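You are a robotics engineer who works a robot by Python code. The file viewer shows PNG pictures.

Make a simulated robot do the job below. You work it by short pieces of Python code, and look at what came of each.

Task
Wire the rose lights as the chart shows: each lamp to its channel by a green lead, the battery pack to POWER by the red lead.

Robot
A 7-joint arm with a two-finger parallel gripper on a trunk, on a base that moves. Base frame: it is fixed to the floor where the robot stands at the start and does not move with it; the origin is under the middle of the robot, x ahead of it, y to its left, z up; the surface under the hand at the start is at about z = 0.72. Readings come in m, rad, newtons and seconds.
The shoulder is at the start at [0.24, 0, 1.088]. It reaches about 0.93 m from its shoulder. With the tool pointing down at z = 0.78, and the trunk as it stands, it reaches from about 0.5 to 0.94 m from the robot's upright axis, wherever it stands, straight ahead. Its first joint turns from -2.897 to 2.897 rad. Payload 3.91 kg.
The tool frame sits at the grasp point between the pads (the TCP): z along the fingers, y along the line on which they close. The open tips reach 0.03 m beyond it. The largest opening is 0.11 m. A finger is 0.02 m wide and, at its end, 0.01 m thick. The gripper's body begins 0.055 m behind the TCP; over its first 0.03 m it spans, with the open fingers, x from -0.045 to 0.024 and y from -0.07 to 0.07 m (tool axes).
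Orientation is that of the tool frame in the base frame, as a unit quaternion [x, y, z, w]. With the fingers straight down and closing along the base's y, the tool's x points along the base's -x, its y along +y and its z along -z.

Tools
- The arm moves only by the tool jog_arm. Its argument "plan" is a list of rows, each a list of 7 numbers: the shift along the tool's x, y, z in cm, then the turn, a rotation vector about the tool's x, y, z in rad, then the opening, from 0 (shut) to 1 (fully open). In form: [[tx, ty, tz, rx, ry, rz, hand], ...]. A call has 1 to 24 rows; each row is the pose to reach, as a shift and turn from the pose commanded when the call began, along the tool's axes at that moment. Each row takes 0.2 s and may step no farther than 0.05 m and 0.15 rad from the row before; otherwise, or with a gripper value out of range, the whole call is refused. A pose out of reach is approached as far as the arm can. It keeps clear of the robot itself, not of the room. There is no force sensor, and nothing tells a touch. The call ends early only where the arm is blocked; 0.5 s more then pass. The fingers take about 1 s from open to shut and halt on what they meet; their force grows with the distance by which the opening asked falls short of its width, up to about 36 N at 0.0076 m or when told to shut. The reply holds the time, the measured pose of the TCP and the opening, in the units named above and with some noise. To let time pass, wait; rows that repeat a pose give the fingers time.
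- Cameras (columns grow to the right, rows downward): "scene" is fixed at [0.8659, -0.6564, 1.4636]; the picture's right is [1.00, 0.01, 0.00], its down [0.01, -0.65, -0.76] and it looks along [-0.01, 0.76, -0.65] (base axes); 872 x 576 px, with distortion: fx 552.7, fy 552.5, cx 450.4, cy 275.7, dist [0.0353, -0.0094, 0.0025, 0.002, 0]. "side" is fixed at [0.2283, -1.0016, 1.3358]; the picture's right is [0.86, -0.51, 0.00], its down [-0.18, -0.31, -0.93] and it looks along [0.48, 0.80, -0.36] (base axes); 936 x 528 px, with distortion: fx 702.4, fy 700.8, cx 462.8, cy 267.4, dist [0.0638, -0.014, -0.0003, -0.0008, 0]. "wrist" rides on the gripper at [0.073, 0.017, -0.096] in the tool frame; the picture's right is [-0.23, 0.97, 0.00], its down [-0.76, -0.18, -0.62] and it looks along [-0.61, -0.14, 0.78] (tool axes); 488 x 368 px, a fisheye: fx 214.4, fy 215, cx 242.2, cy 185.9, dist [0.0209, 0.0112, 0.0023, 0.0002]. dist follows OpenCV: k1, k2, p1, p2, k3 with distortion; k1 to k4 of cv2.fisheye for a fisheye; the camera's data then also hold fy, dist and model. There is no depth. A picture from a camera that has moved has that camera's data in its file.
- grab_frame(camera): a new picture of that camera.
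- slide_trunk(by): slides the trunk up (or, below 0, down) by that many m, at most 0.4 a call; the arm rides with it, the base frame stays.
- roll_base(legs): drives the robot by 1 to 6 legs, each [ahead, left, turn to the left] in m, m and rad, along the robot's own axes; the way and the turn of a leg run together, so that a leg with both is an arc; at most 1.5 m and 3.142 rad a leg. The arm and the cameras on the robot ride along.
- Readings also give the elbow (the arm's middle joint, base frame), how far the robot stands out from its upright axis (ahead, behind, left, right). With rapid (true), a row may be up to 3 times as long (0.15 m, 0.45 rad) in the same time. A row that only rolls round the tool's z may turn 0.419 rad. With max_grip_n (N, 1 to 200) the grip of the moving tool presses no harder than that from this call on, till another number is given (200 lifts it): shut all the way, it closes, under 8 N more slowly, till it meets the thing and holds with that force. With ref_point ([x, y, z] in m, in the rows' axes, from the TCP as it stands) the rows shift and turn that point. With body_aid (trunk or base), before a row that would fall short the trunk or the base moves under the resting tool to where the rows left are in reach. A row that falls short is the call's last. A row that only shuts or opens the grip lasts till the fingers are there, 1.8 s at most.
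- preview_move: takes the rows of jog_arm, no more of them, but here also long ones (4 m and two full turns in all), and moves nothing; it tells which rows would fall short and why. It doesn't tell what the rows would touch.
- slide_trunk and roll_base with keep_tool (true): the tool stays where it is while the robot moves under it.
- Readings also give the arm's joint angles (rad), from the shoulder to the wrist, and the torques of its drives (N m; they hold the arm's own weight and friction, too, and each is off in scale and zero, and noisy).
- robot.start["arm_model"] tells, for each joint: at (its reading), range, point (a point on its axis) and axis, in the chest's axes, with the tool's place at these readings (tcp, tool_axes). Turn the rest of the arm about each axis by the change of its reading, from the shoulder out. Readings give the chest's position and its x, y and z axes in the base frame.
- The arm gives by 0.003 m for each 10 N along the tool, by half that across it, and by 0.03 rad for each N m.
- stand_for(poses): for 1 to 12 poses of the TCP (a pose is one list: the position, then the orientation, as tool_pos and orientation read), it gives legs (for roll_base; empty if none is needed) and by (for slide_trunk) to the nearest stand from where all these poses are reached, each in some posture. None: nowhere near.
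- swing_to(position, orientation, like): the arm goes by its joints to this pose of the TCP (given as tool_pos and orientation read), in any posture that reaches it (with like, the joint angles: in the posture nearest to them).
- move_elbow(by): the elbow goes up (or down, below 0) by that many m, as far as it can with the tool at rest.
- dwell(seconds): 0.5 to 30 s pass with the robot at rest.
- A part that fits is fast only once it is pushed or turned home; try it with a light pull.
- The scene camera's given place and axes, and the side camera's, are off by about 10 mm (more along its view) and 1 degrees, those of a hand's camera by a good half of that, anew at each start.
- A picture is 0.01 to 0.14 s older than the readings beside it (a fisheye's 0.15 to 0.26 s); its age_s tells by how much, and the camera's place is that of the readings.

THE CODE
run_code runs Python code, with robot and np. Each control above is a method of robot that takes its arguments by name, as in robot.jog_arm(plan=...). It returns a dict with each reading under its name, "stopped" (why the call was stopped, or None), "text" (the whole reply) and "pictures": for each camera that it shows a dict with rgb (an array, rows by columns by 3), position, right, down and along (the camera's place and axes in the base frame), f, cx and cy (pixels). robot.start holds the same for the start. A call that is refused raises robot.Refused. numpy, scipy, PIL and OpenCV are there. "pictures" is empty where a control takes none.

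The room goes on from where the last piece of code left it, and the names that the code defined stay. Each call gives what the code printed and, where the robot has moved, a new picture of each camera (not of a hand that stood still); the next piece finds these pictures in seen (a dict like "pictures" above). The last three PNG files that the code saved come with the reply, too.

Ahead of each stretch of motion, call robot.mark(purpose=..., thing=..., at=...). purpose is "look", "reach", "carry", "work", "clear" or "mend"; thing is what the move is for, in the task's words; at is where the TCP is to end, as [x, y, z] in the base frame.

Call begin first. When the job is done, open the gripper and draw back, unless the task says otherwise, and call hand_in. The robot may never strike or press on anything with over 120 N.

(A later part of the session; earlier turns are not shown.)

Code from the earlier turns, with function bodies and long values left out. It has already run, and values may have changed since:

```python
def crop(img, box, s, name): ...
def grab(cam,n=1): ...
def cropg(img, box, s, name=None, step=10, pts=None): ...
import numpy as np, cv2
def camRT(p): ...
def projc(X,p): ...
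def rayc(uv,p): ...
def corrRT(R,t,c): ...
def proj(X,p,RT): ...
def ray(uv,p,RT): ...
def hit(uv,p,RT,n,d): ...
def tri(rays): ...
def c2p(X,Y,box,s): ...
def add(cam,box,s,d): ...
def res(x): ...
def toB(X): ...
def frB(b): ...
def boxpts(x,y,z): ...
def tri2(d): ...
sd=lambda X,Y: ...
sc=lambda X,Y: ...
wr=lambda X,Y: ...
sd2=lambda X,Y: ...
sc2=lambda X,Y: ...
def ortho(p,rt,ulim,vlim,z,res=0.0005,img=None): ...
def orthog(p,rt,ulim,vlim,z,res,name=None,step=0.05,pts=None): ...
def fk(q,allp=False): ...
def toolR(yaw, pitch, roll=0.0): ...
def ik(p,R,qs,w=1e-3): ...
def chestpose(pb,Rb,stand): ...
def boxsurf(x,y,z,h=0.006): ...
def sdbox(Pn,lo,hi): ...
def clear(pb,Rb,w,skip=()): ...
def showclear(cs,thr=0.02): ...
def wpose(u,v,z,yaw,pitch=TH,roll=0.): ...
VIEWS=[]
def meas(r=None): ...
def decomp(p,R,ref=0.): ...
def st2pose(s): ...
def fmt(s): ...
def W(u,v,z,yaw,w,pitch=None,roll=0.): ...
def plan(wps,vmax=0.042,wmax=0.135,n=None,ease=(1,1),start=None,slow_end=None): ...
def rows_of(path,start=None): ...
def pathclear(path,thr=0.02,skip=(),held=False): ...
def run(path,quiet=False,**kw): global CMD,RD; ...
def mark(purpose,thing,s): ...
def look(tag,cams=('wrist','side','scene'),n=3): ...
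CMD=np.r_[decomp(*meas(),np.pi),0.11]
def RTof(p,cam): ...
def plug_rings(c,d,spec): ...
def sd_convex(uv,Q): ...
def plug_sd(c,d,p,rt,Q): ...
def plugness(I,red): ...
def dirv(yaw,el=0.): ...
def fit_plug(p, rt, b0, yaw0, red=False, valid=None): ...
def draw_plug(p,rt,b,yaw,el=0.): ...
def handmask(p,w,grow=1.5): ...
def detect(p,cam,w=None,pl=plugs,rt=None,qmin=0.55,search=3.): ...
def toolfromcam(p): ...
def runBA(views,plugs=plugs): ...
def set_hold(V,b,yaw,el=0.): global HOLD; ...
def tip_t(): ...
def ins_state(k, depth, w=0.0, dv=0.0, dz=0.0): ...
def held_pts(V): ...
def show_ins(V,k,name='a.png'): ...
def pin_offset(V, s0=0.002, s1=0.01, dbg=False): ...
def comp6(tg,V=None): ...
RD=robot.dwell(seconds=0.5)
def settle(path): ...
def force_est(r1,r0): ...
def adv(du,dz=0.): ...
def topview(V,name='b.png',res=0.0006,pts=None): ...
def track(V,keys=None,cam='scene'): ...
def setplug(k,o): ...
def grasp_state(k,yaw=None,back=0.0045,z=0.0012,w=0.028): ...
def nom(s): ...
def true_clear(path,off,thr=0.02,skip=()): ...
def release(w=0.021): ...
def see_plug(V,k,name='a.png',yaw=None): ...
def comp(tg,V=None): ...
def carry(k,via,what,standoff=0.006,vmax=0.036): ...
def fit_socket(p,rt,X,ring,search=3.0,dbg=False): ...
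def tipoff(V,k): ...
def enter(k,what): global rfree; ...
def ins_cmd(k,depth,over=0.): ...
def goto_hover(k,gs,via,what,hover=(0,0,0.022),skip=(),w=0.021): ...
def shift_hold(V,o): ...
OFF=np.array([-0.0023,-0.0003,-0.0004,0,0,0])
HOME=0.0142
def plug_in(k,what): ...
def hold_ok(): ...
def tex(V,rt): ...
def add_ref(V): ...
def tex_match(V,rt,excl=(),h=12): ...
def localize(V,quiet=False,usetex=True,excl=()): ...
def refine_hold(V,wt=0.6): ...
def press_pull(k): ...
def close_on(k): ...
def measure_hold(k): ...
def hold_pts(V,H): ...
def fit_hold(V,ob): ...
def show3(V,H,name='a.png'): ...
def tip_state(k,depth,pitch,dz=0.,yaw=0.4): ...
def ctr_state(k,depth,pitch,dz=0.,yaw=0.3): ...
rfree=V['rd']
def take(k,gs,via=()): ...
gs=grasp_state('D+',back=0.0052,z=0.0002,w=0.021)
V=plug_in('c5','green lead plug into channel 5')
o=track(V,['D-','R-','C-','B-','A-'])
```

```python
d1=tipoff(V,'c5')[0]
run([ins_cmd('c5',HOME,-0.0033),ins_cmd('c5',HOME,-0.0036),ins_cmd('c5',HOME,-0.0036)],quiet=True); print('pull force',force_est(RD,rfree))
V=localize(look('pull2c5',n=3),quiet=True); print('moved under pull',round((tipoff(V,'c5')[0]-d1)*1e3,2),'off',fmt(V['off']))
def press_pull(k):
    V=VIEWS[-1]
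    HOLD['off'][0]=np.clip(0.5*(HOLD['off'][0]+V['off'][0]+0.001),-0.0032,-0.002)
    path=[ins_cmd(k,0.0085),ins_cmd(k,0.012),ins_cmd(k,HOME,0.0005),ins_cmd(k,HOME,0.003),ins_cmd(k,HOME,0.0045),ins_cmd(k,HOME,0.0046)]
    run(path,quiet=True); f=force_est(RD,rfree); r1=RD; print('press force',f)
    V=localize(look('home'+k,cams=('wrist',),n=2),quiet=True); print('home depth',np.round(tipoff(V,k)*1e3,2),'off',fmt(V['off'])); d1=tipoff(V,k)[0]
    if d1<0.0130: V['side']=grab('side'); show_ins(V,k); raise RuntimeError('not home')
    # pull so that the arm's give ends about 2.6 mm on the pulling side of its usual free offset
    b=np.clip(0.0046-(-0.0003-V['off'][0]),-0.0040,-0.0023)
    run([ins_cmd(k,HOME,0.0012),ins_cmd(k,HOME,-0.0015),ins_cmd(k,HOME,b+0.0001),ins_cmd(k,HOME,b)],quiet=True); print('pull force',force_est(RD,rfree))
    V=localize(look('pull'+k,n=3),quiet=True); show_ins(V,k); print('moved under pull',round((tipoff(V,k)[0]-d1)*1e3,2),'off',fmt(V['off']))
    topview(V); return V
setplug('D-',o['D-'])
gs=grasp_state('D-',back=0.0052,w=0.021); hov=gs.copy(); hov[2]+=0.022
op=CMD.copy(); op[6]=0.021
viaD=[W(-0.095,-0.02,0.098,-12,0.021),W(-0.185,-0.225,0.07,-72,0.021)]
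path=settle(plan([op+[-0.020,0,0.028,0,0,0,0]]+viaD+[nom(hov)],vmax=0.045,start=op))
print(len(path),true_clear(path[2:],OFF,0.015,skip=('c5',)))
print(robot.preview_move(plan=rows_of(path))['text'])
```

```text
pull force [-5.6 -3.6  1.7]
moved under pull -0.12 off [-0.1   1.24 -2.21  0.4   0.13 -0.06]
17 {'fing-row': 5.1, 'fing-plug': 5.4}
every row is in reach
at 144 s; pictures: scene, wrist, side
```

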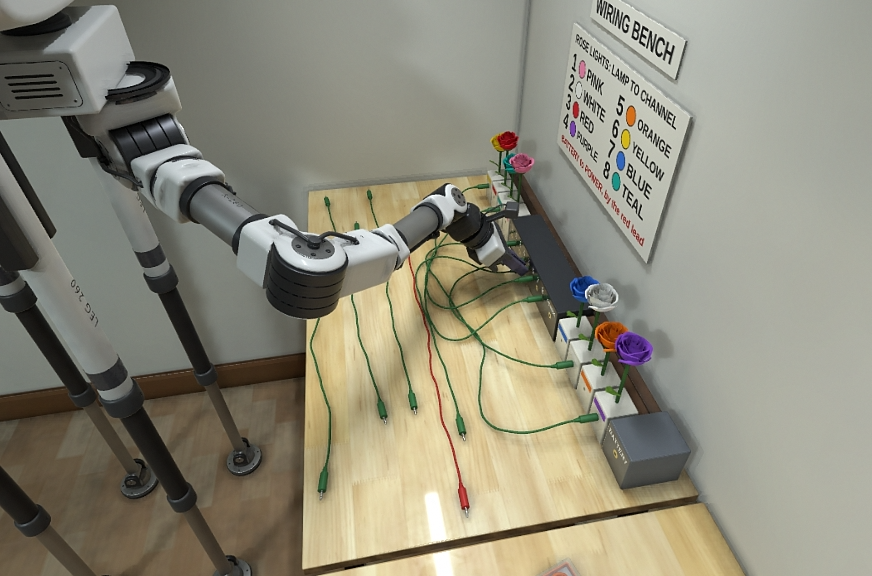

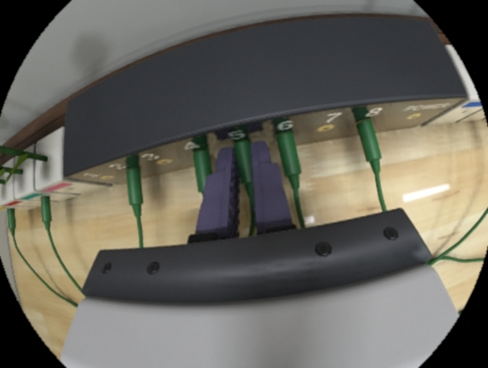

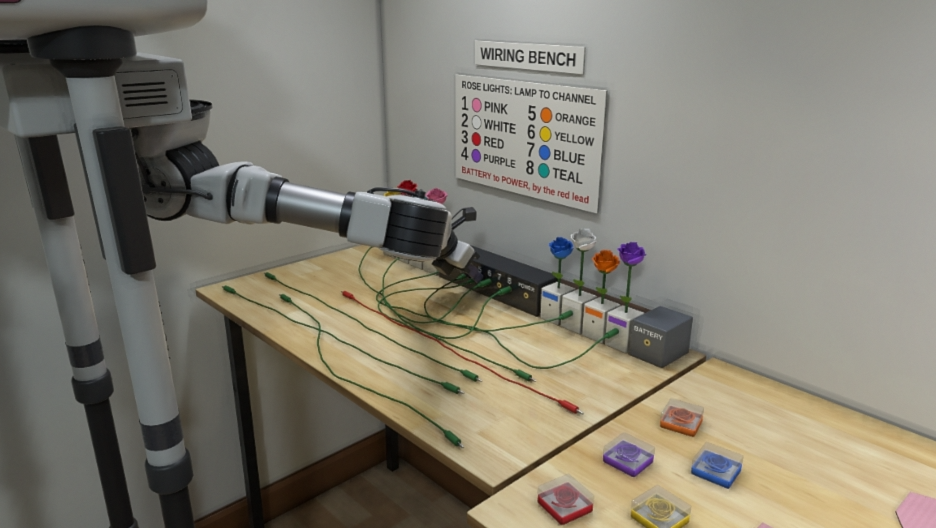

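```python
V=goto_hover('D-',gs,viaD,'green lead, free plug',skip=('c5',))
print('elbow',np.round(toB(np.array(RD['elbow'])),3))
```

```text
17 {'fing-row': 5.0, 'fing-plug': 0.4}
t 148.1 at [-205.72 -282.52   22.95  -90.3    43.06    0.3 ] err [-3.34 -1.84 -0.95  0.11  0.06  0.3 ] w 0.0212 q [1.311, 1.489, -1.943, 1.874, -2.365, 1.71, 2.255]
hoverD- vis [-206.2  -280.33   21.37  -90.31   42.94    0.18] off [-3.82  0.34 -2.53  0.1  -0.06  0.18] sd [0.15 0.16 0.13] rms 0.14 4 marks, 109 grain 0.24
D- [-204.67 -287.6     6.1 ] yaw -89.71 rms 0.062 grow -0.19 shift [ 0.  -1.4  0. ]
elbow [-0.502 -0.3    0.324]
at 148 s; pictures: scene, wrist, side, a.png, b.png
```

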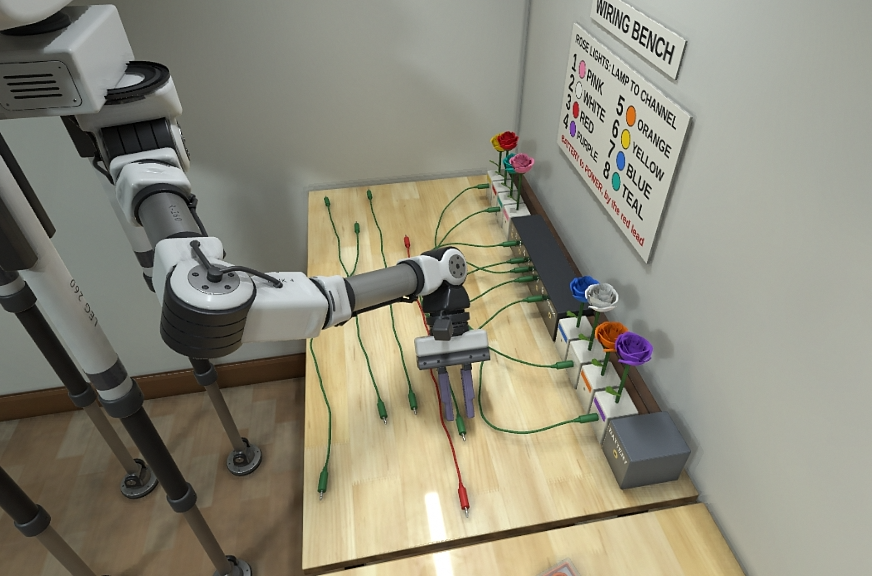

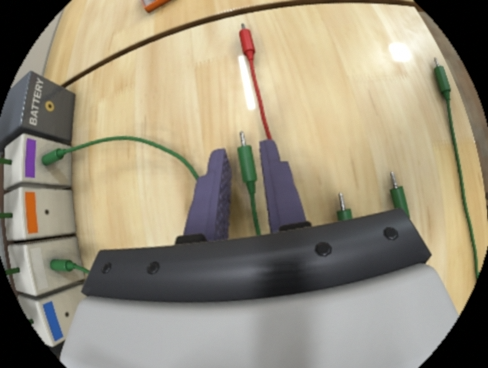

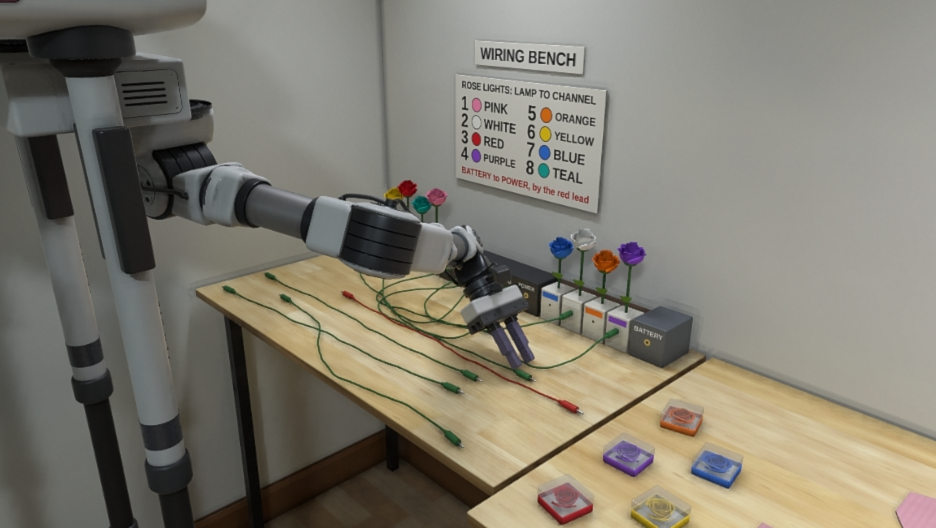

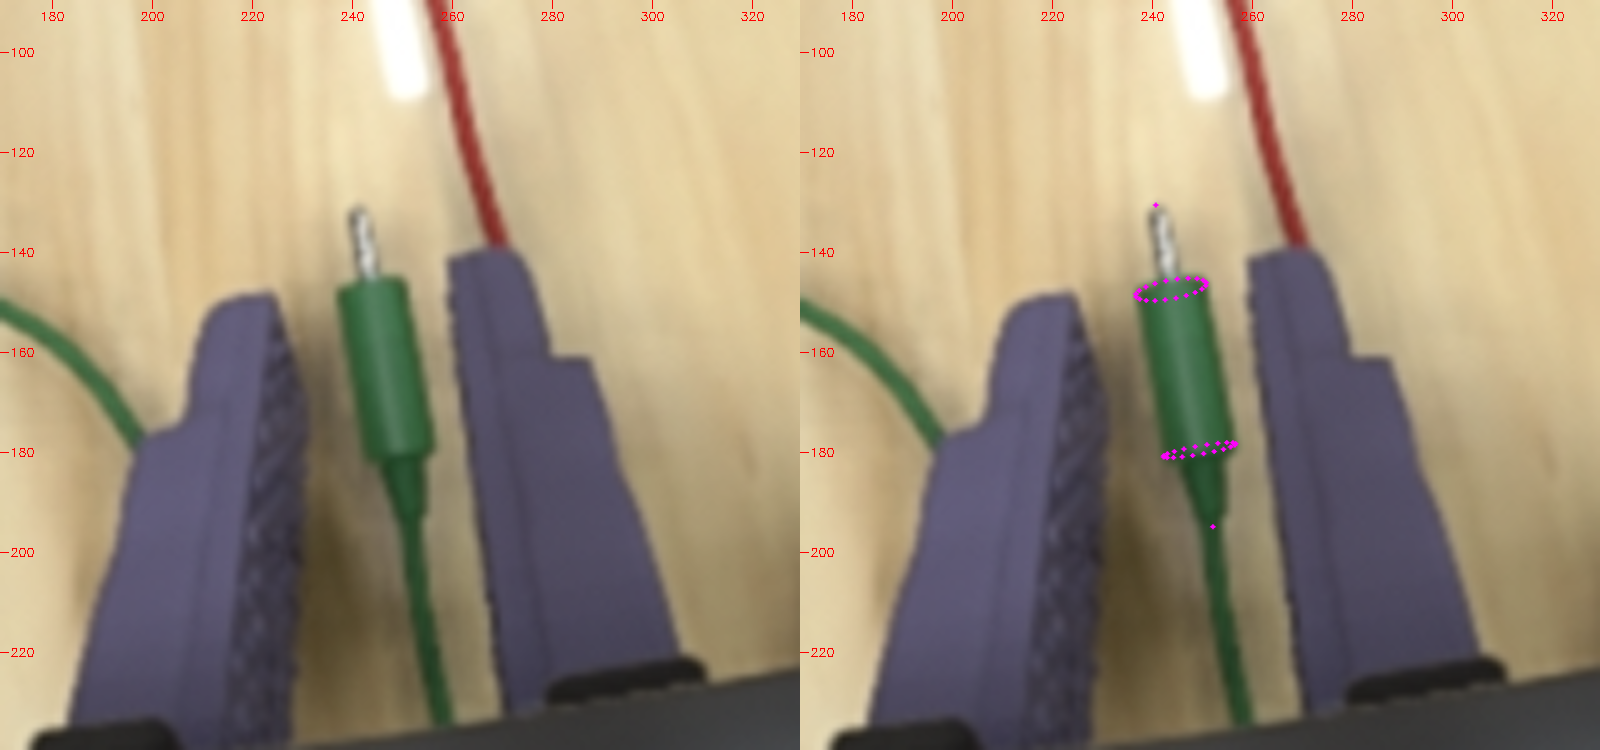

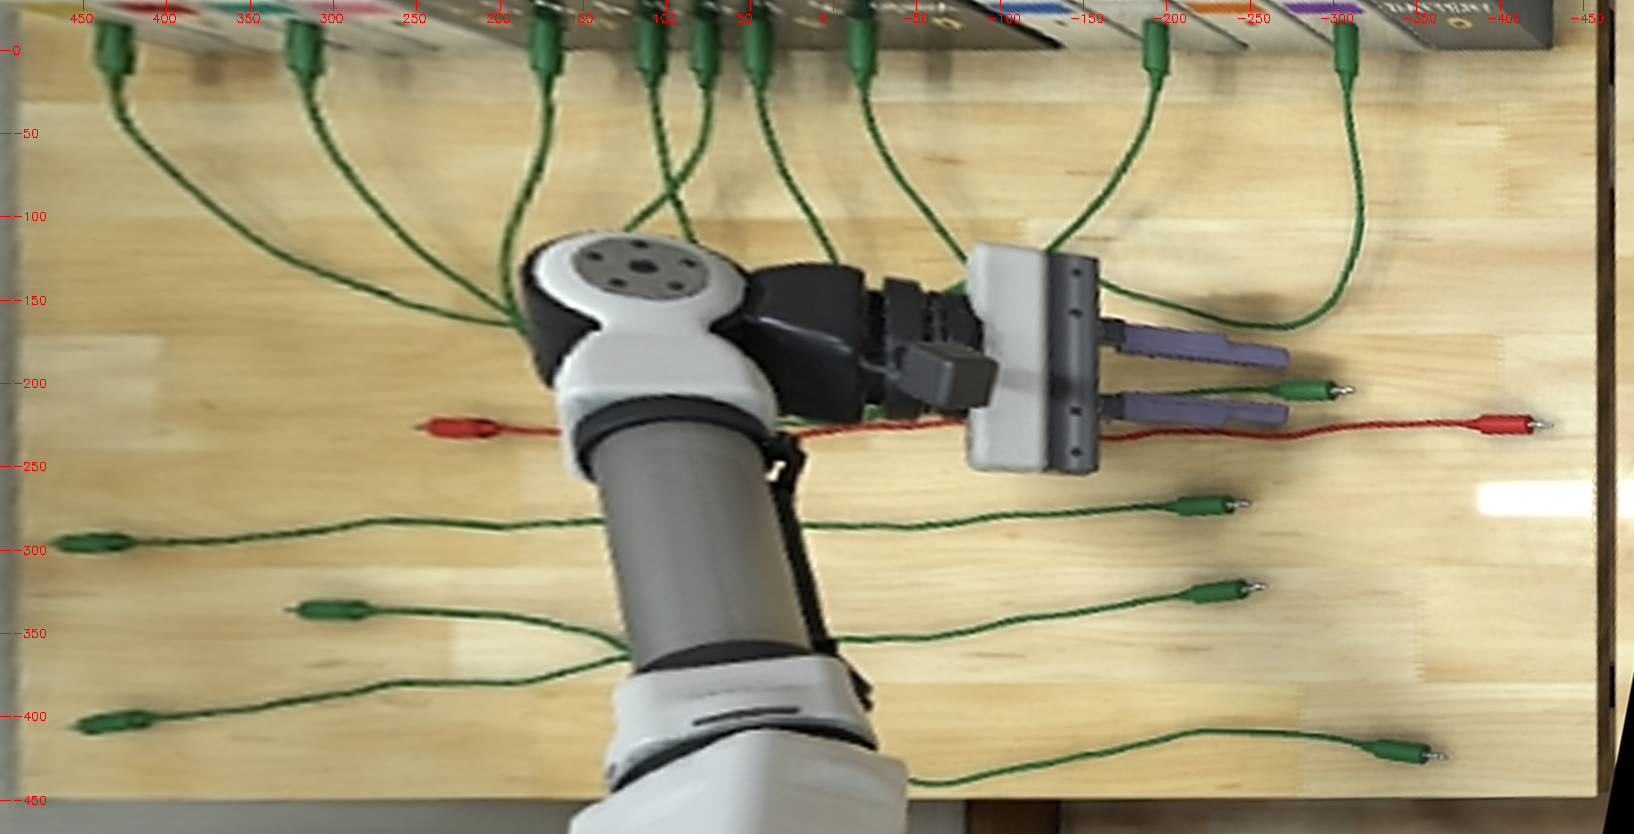

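```python
add_ref(V); gs=grasp_state('D-',back=0.0052,z=0.0003,w=0.021); V=take('D-',gs); hold_ok()
```

```text
t 150.1 at [-201.47 -284.45    2.23  -89.82   42.97    0.2 ] err [-0.59 -1.71 -0.9  -0.11 -0.03  0.2 ] w 0.0106 q [1.3, 1.464, -1.972, 1.84, -2.395, 1.679, 2.255]
heldD- vis [-203.31 -283.36    1.69  -89.86   43.04    0.14] off [-2.43 -0.62 -1.45 -0.15  0.04  0.14] sd [0.09 0.13 0.08] rms 0.13 5 marks, 125 grain 0.26
D- [-203.87 -286.69    6.1 ] yaw -90.7 rms 0.058 grow 1.0 shift [-0.6  0.7  0. ]
hold: centre from wedge [ 3.33 -0.55  4.41] yaw -0.84 el -0.04
pin offset 0.7 0.09 pin mid lateral -0.41 yaw -0.55
at 150 s; pictures: scene, wrist, side, c.png
```

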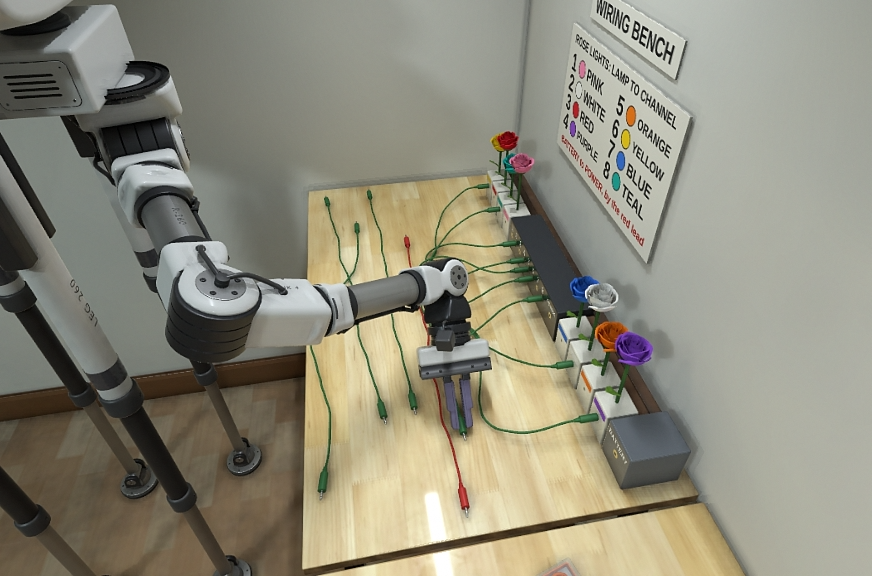

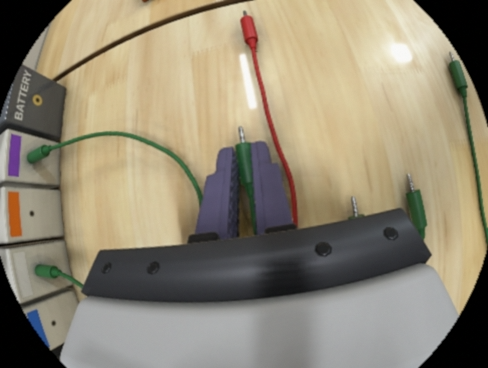

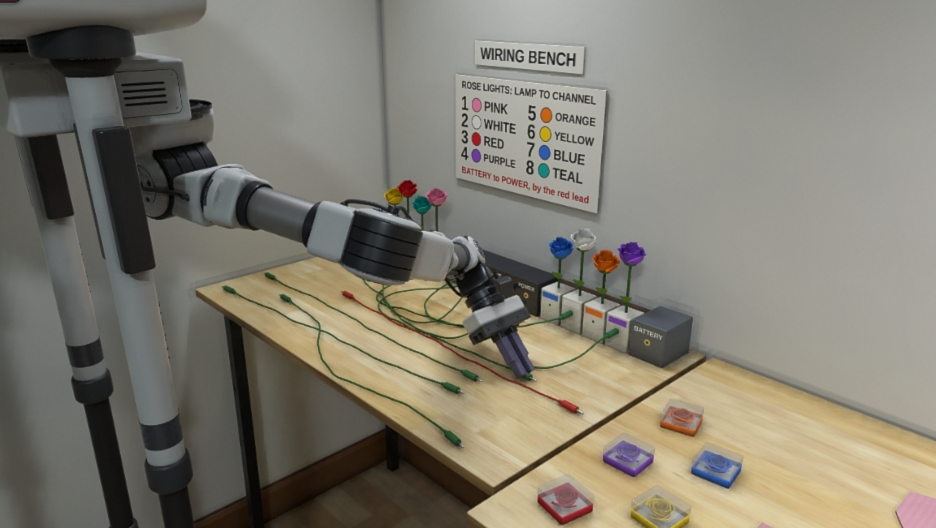

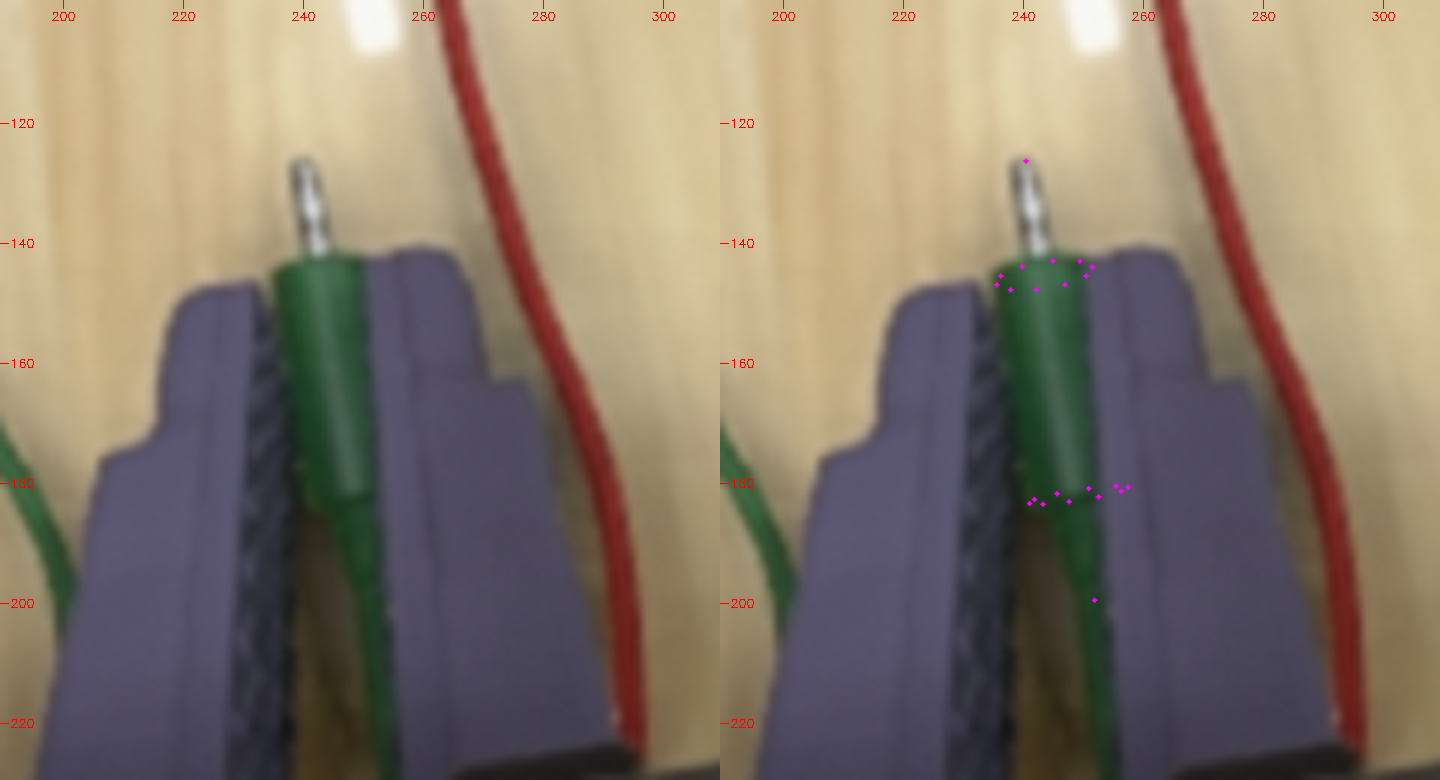

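```python
V=carry('orange',[W(-0.194,-0.288,0.022,-78,0),W(-0.130,-0.286,0.042,-36,0),W(-0.060,-0.2775,0.039,-2,0)],'green lead plug to the orange lamp',vmax=0.034)
print('elbow',np.round(toB(np.array(RD['elbow'])),3))
```

```text
17 {'fing-table': 2.7}
t 153.8 at [ -35.13 -276.83   37.48    0.5    43.18    0.07] err [-0.56 -0.15  1.69 -0.05  0.14  0.07] w 0.0106 q [1.147, 1.888, -2.405, 1.557, -1.925, 0.066, 0.874]
preorange vis [ -37.88 -276.46   35.19    0.56   43.08   -0.04] off [-3.32  0.22 -0.6   0.    0.03 -0.04] sd [0.14 0.14 0.19] rms 0.2 5 marks, 34 grain 0.26
tip - socket (mm) [-7.02  0.53 -0.18]
pin [0.0002 0.0544]
elbow [-0.458 -0.27   0.455]
at 154 s; pictures: scene, wrist, side, a.png, b.png
```

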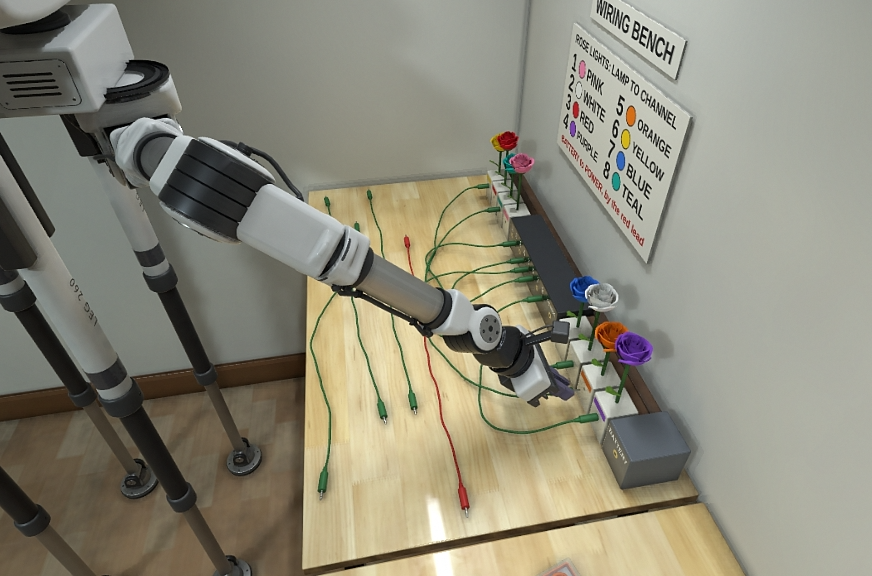

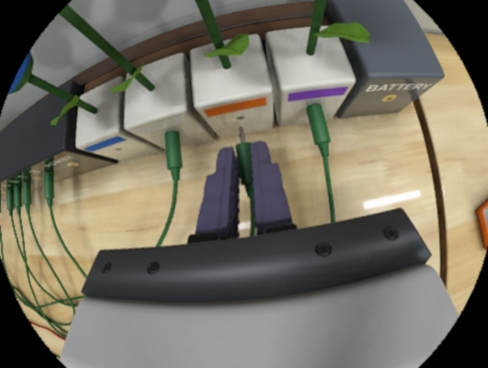

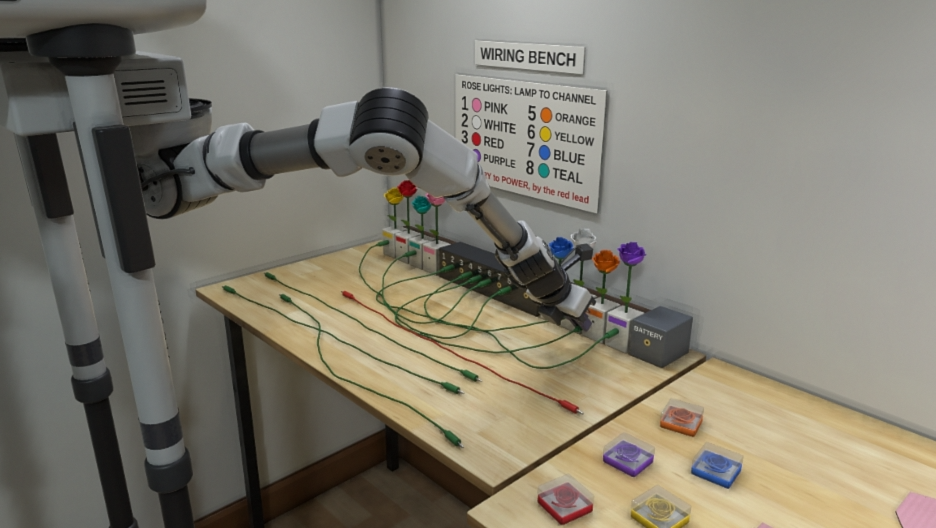

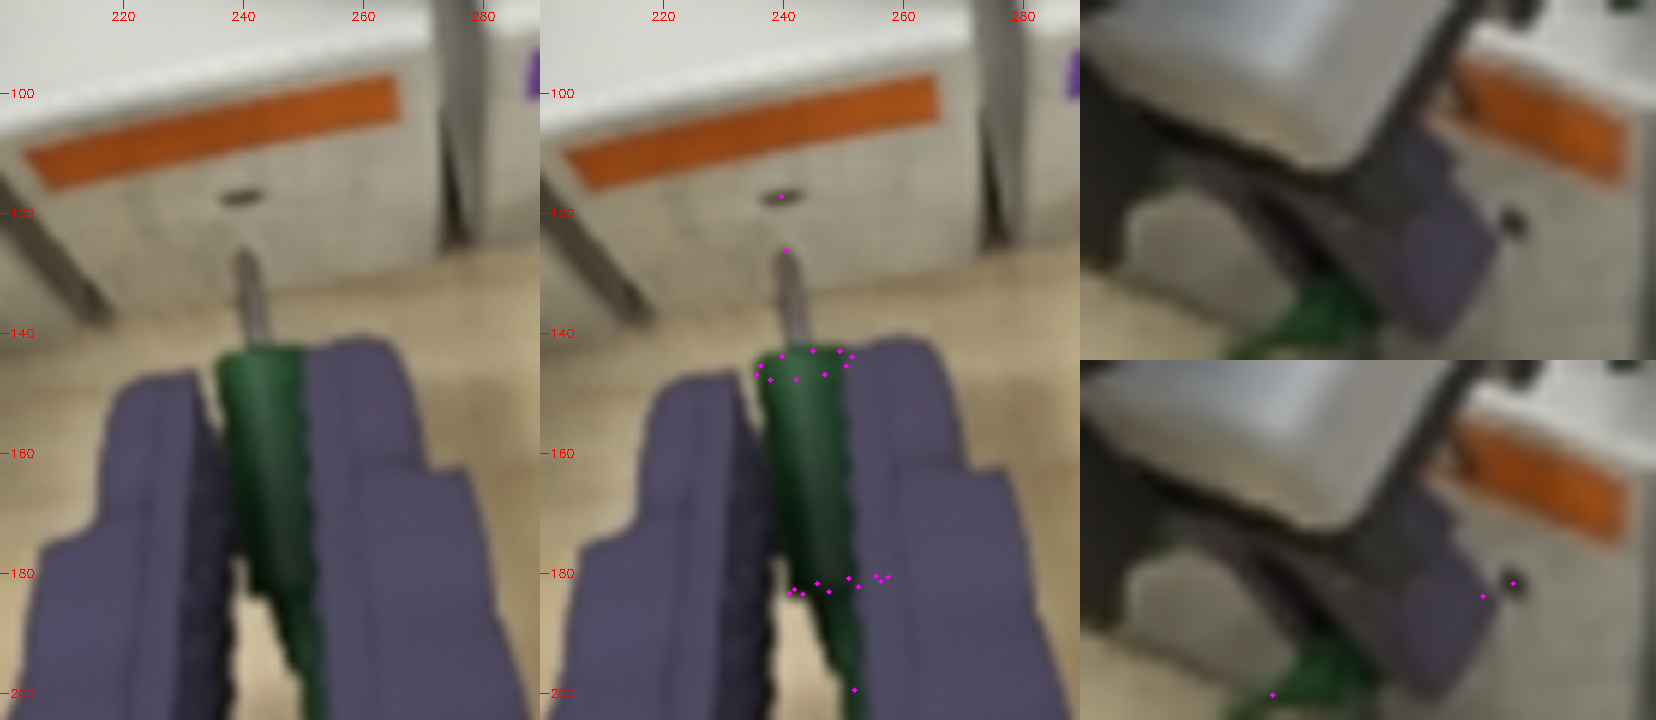

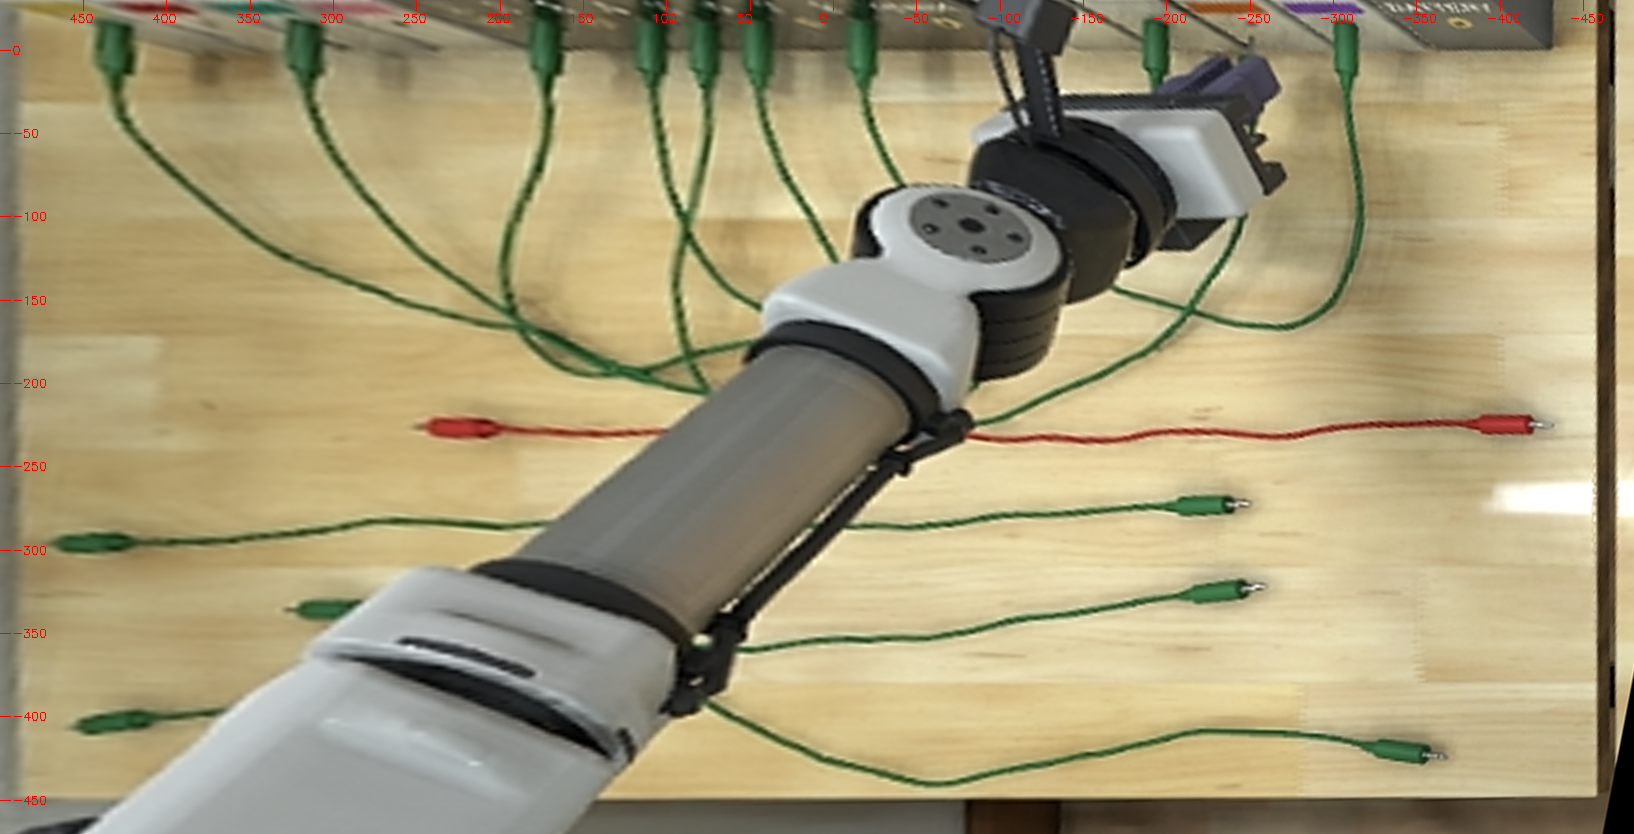

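```python
V=plug_in('orange','green lead plug into the orange lamp')
o=track(V,['R-','R+'])
```

```text
t 155.6 at [ -22.86 -276.68   36.23    0.51   42.97    0.09] err [-0.8   0.52  0.24 -0.04 -0.04  0.05] w 0.0105 q [1.059, 1.923, -2.505, 1.511, -1.855, -0.003, 0.894]
  drop power [1.2 0.1]
inorange vis [ -25.98 -277.48   34.95    0.56   42.98    0.05] off [-3.93 -0.28 -1.04  0.01 -0.03  0.  ] sd [0.15 0.23 0.19] rms 0.17 3 marks, 29 grain 0.37
tip - socket (mm) [ 4.89 -0.5  -0.47]
force [ 3.7 -1.6 -1.7]
press force [12.2 -4.6 -4.7]
home depth [13.65 -0.67 -0.79] off [-8.31 -0.48  0.42  0.11 -0.51  0.34]
pull force [-3.7 -1.4  1.9]
tip - socket (mm) [13.49 -0.33 -0.33]
moved under pull -0.17 off [-0.43 -0.09 -2.01 -0.03 -0.05 -0.02]
R+ moved [-0.2  1. ] yaw 90.5 rms 0.156
at 158 s; pictures: scene, wrist, side, a.png, b.png
```

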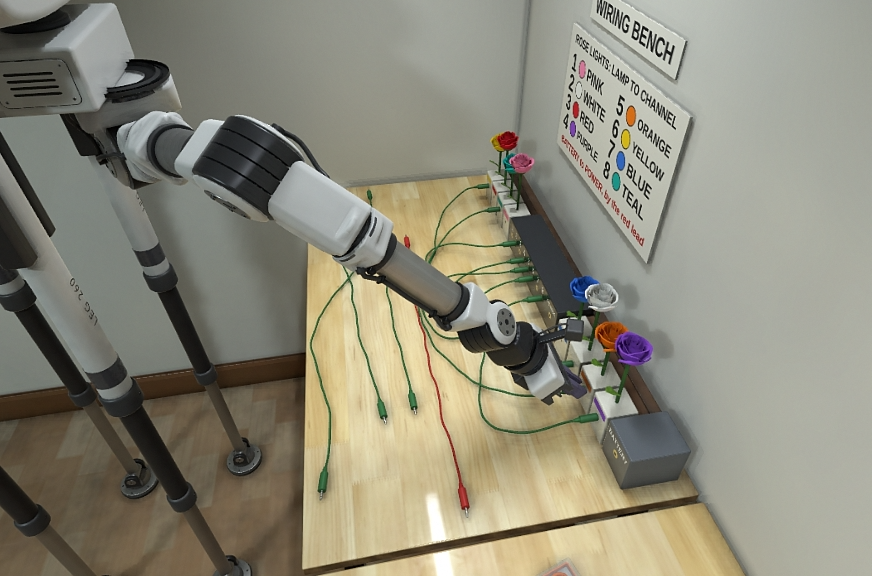

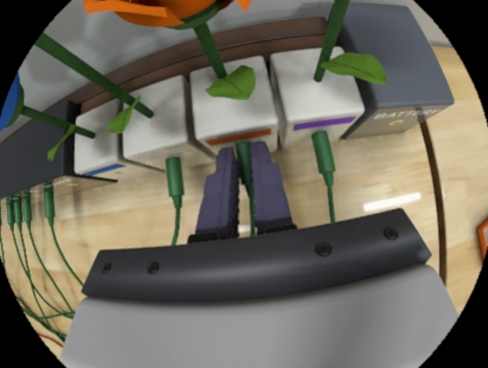

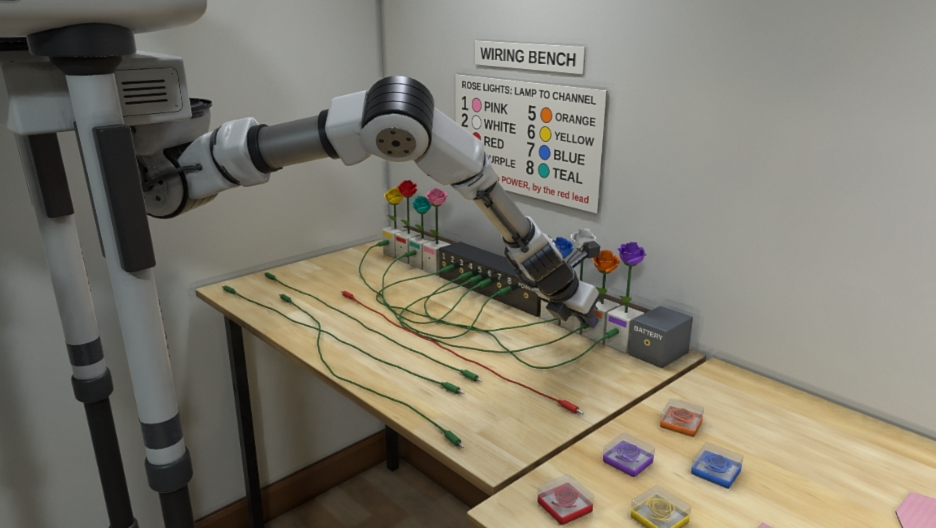

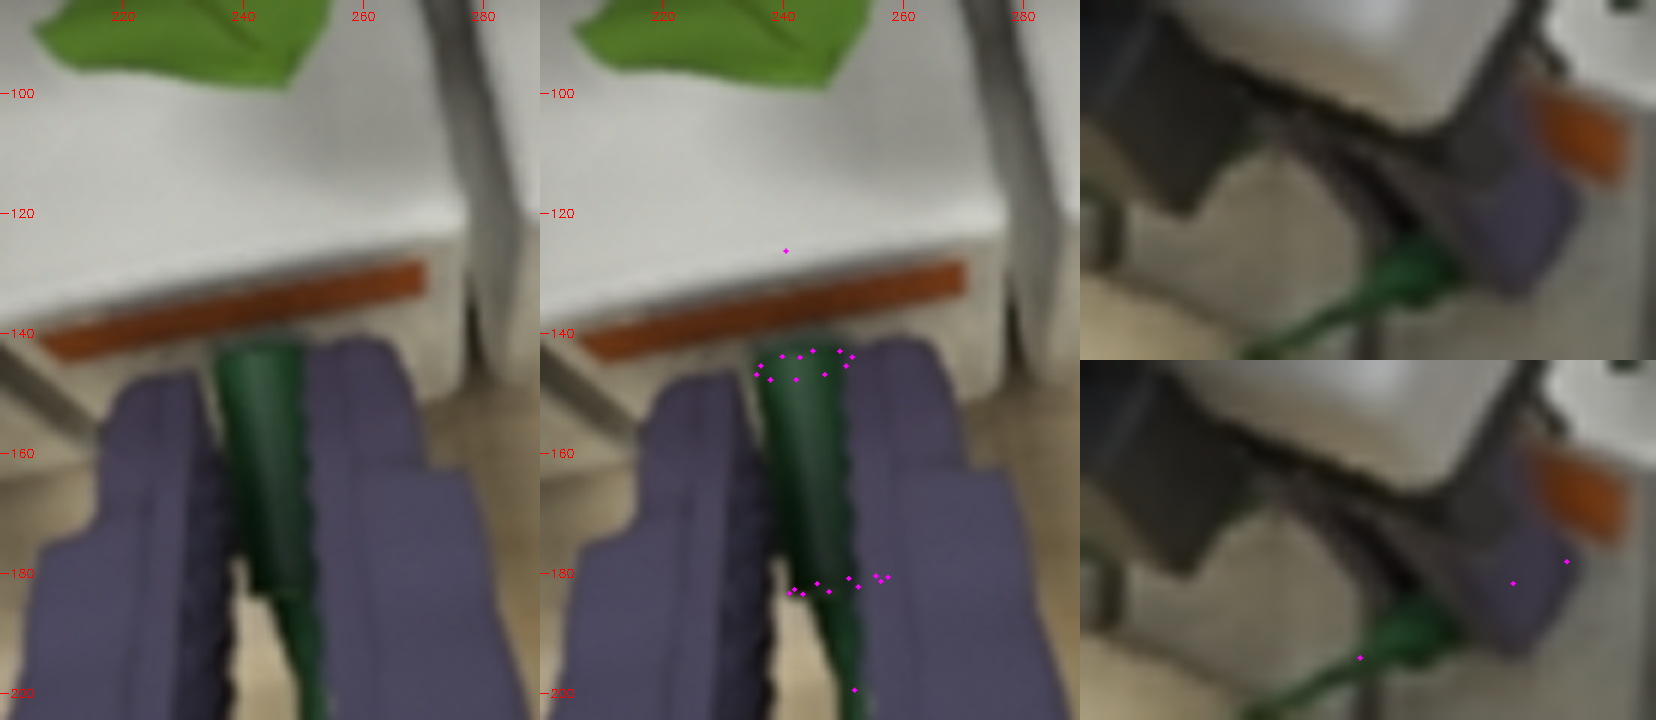

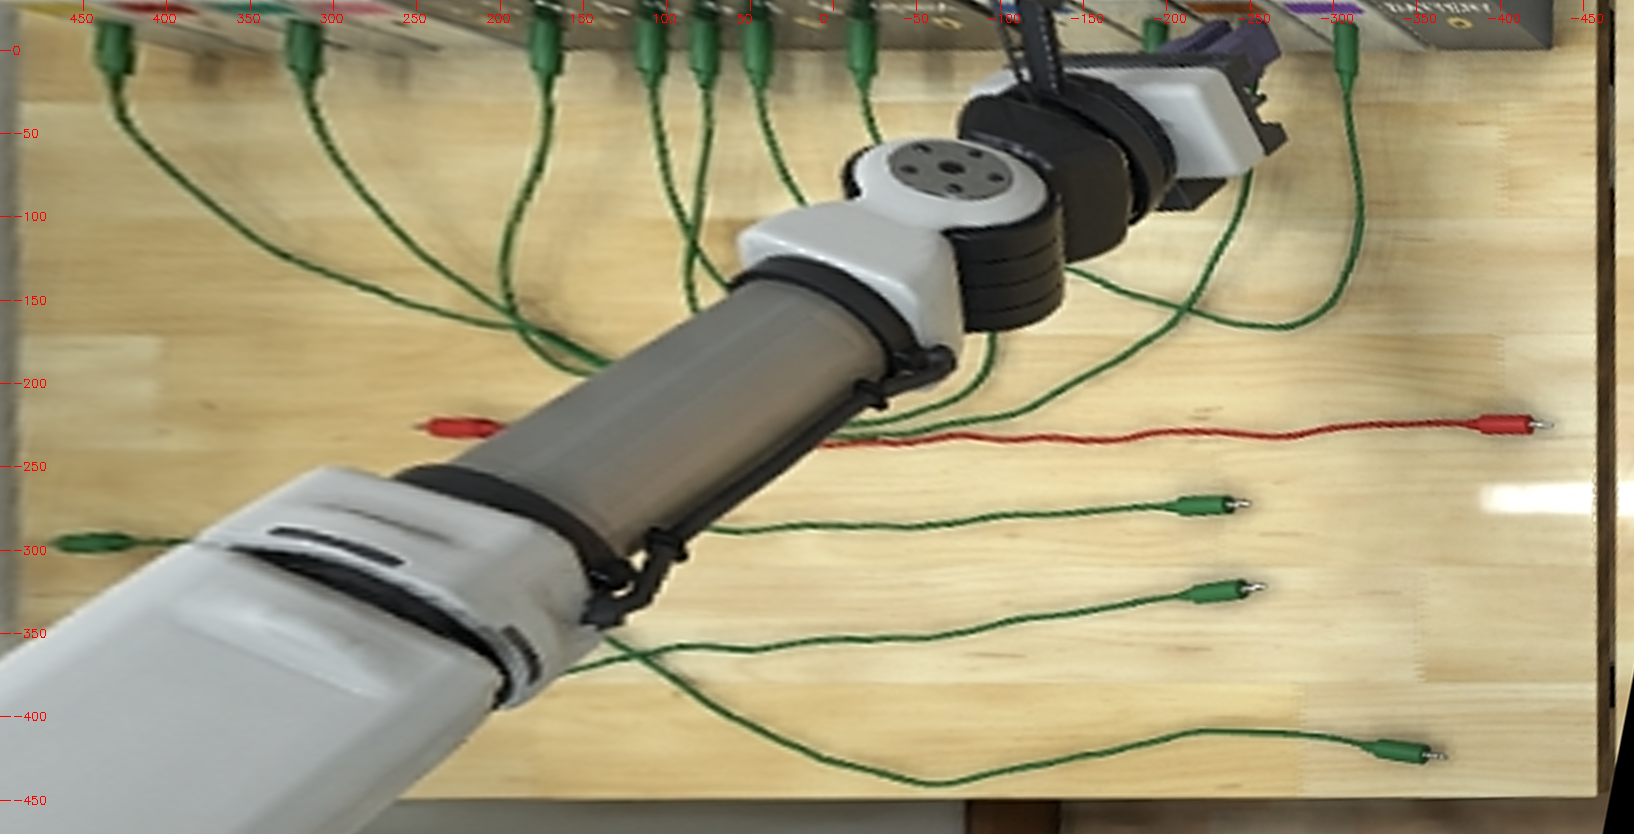

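```python
gs=grasp_state('R+',back=0.0052,w=0.021); hov=gs.copy(); hov[2]+=0.022
op=CMD.copy(); op[6]=0.021
via=[W(-0.115,-0.20,0.10,6,0.021),W(-0.185,0.0,0.10,45,0.021),W(-0.221,0.175,0.062,83,0.021)]
path=settle(plan([op+[-0.020,0,0.028,0,0,0,0]]+via+[nom(hov)],vmax=0.045,start=op))
txt=robot.preview_move(plan=rows_of(path))['text']; print(len(path),txt)
assert 'every row' in txt
V=goto_hover('R+',gs,via,'red lead, plug for POWER',skip=('orange',))
print('elbow',np.round(toB(np.array(RD['elbow'])),3))
```

```text
19 every row is in reach
19 {'fing-row': 4.4}
t 162.7 at [-226.25  213.3    23.68   90.03   43.16   -0.2 ] err [-1.84  0.09 -0.23  0.03  0.16 -0.2 ] w 0.0212 q [0.96, 1.517, -1.991, 2.054, -1.304, 0.583, -0.763]
hoverR+ vis [-227.41  212.83   23.72   90.09   43.18   -0.19] off [-3.01 -0.38 -0.19  0.09  0.18 -0.19] sd [0.23 0.35 0.23] rms 0.23 2 marks, 92 grain 0.21
R+ [-226.81  218.96    6.1 ] yaw 88.87 rms 0.067 grow 0.14 shift [-0.1  0.9  0. ]
elbow [-0.394 -0.234  0.333]
at 163 s; pictures: scene, wrist, side, a.png, b.png
```

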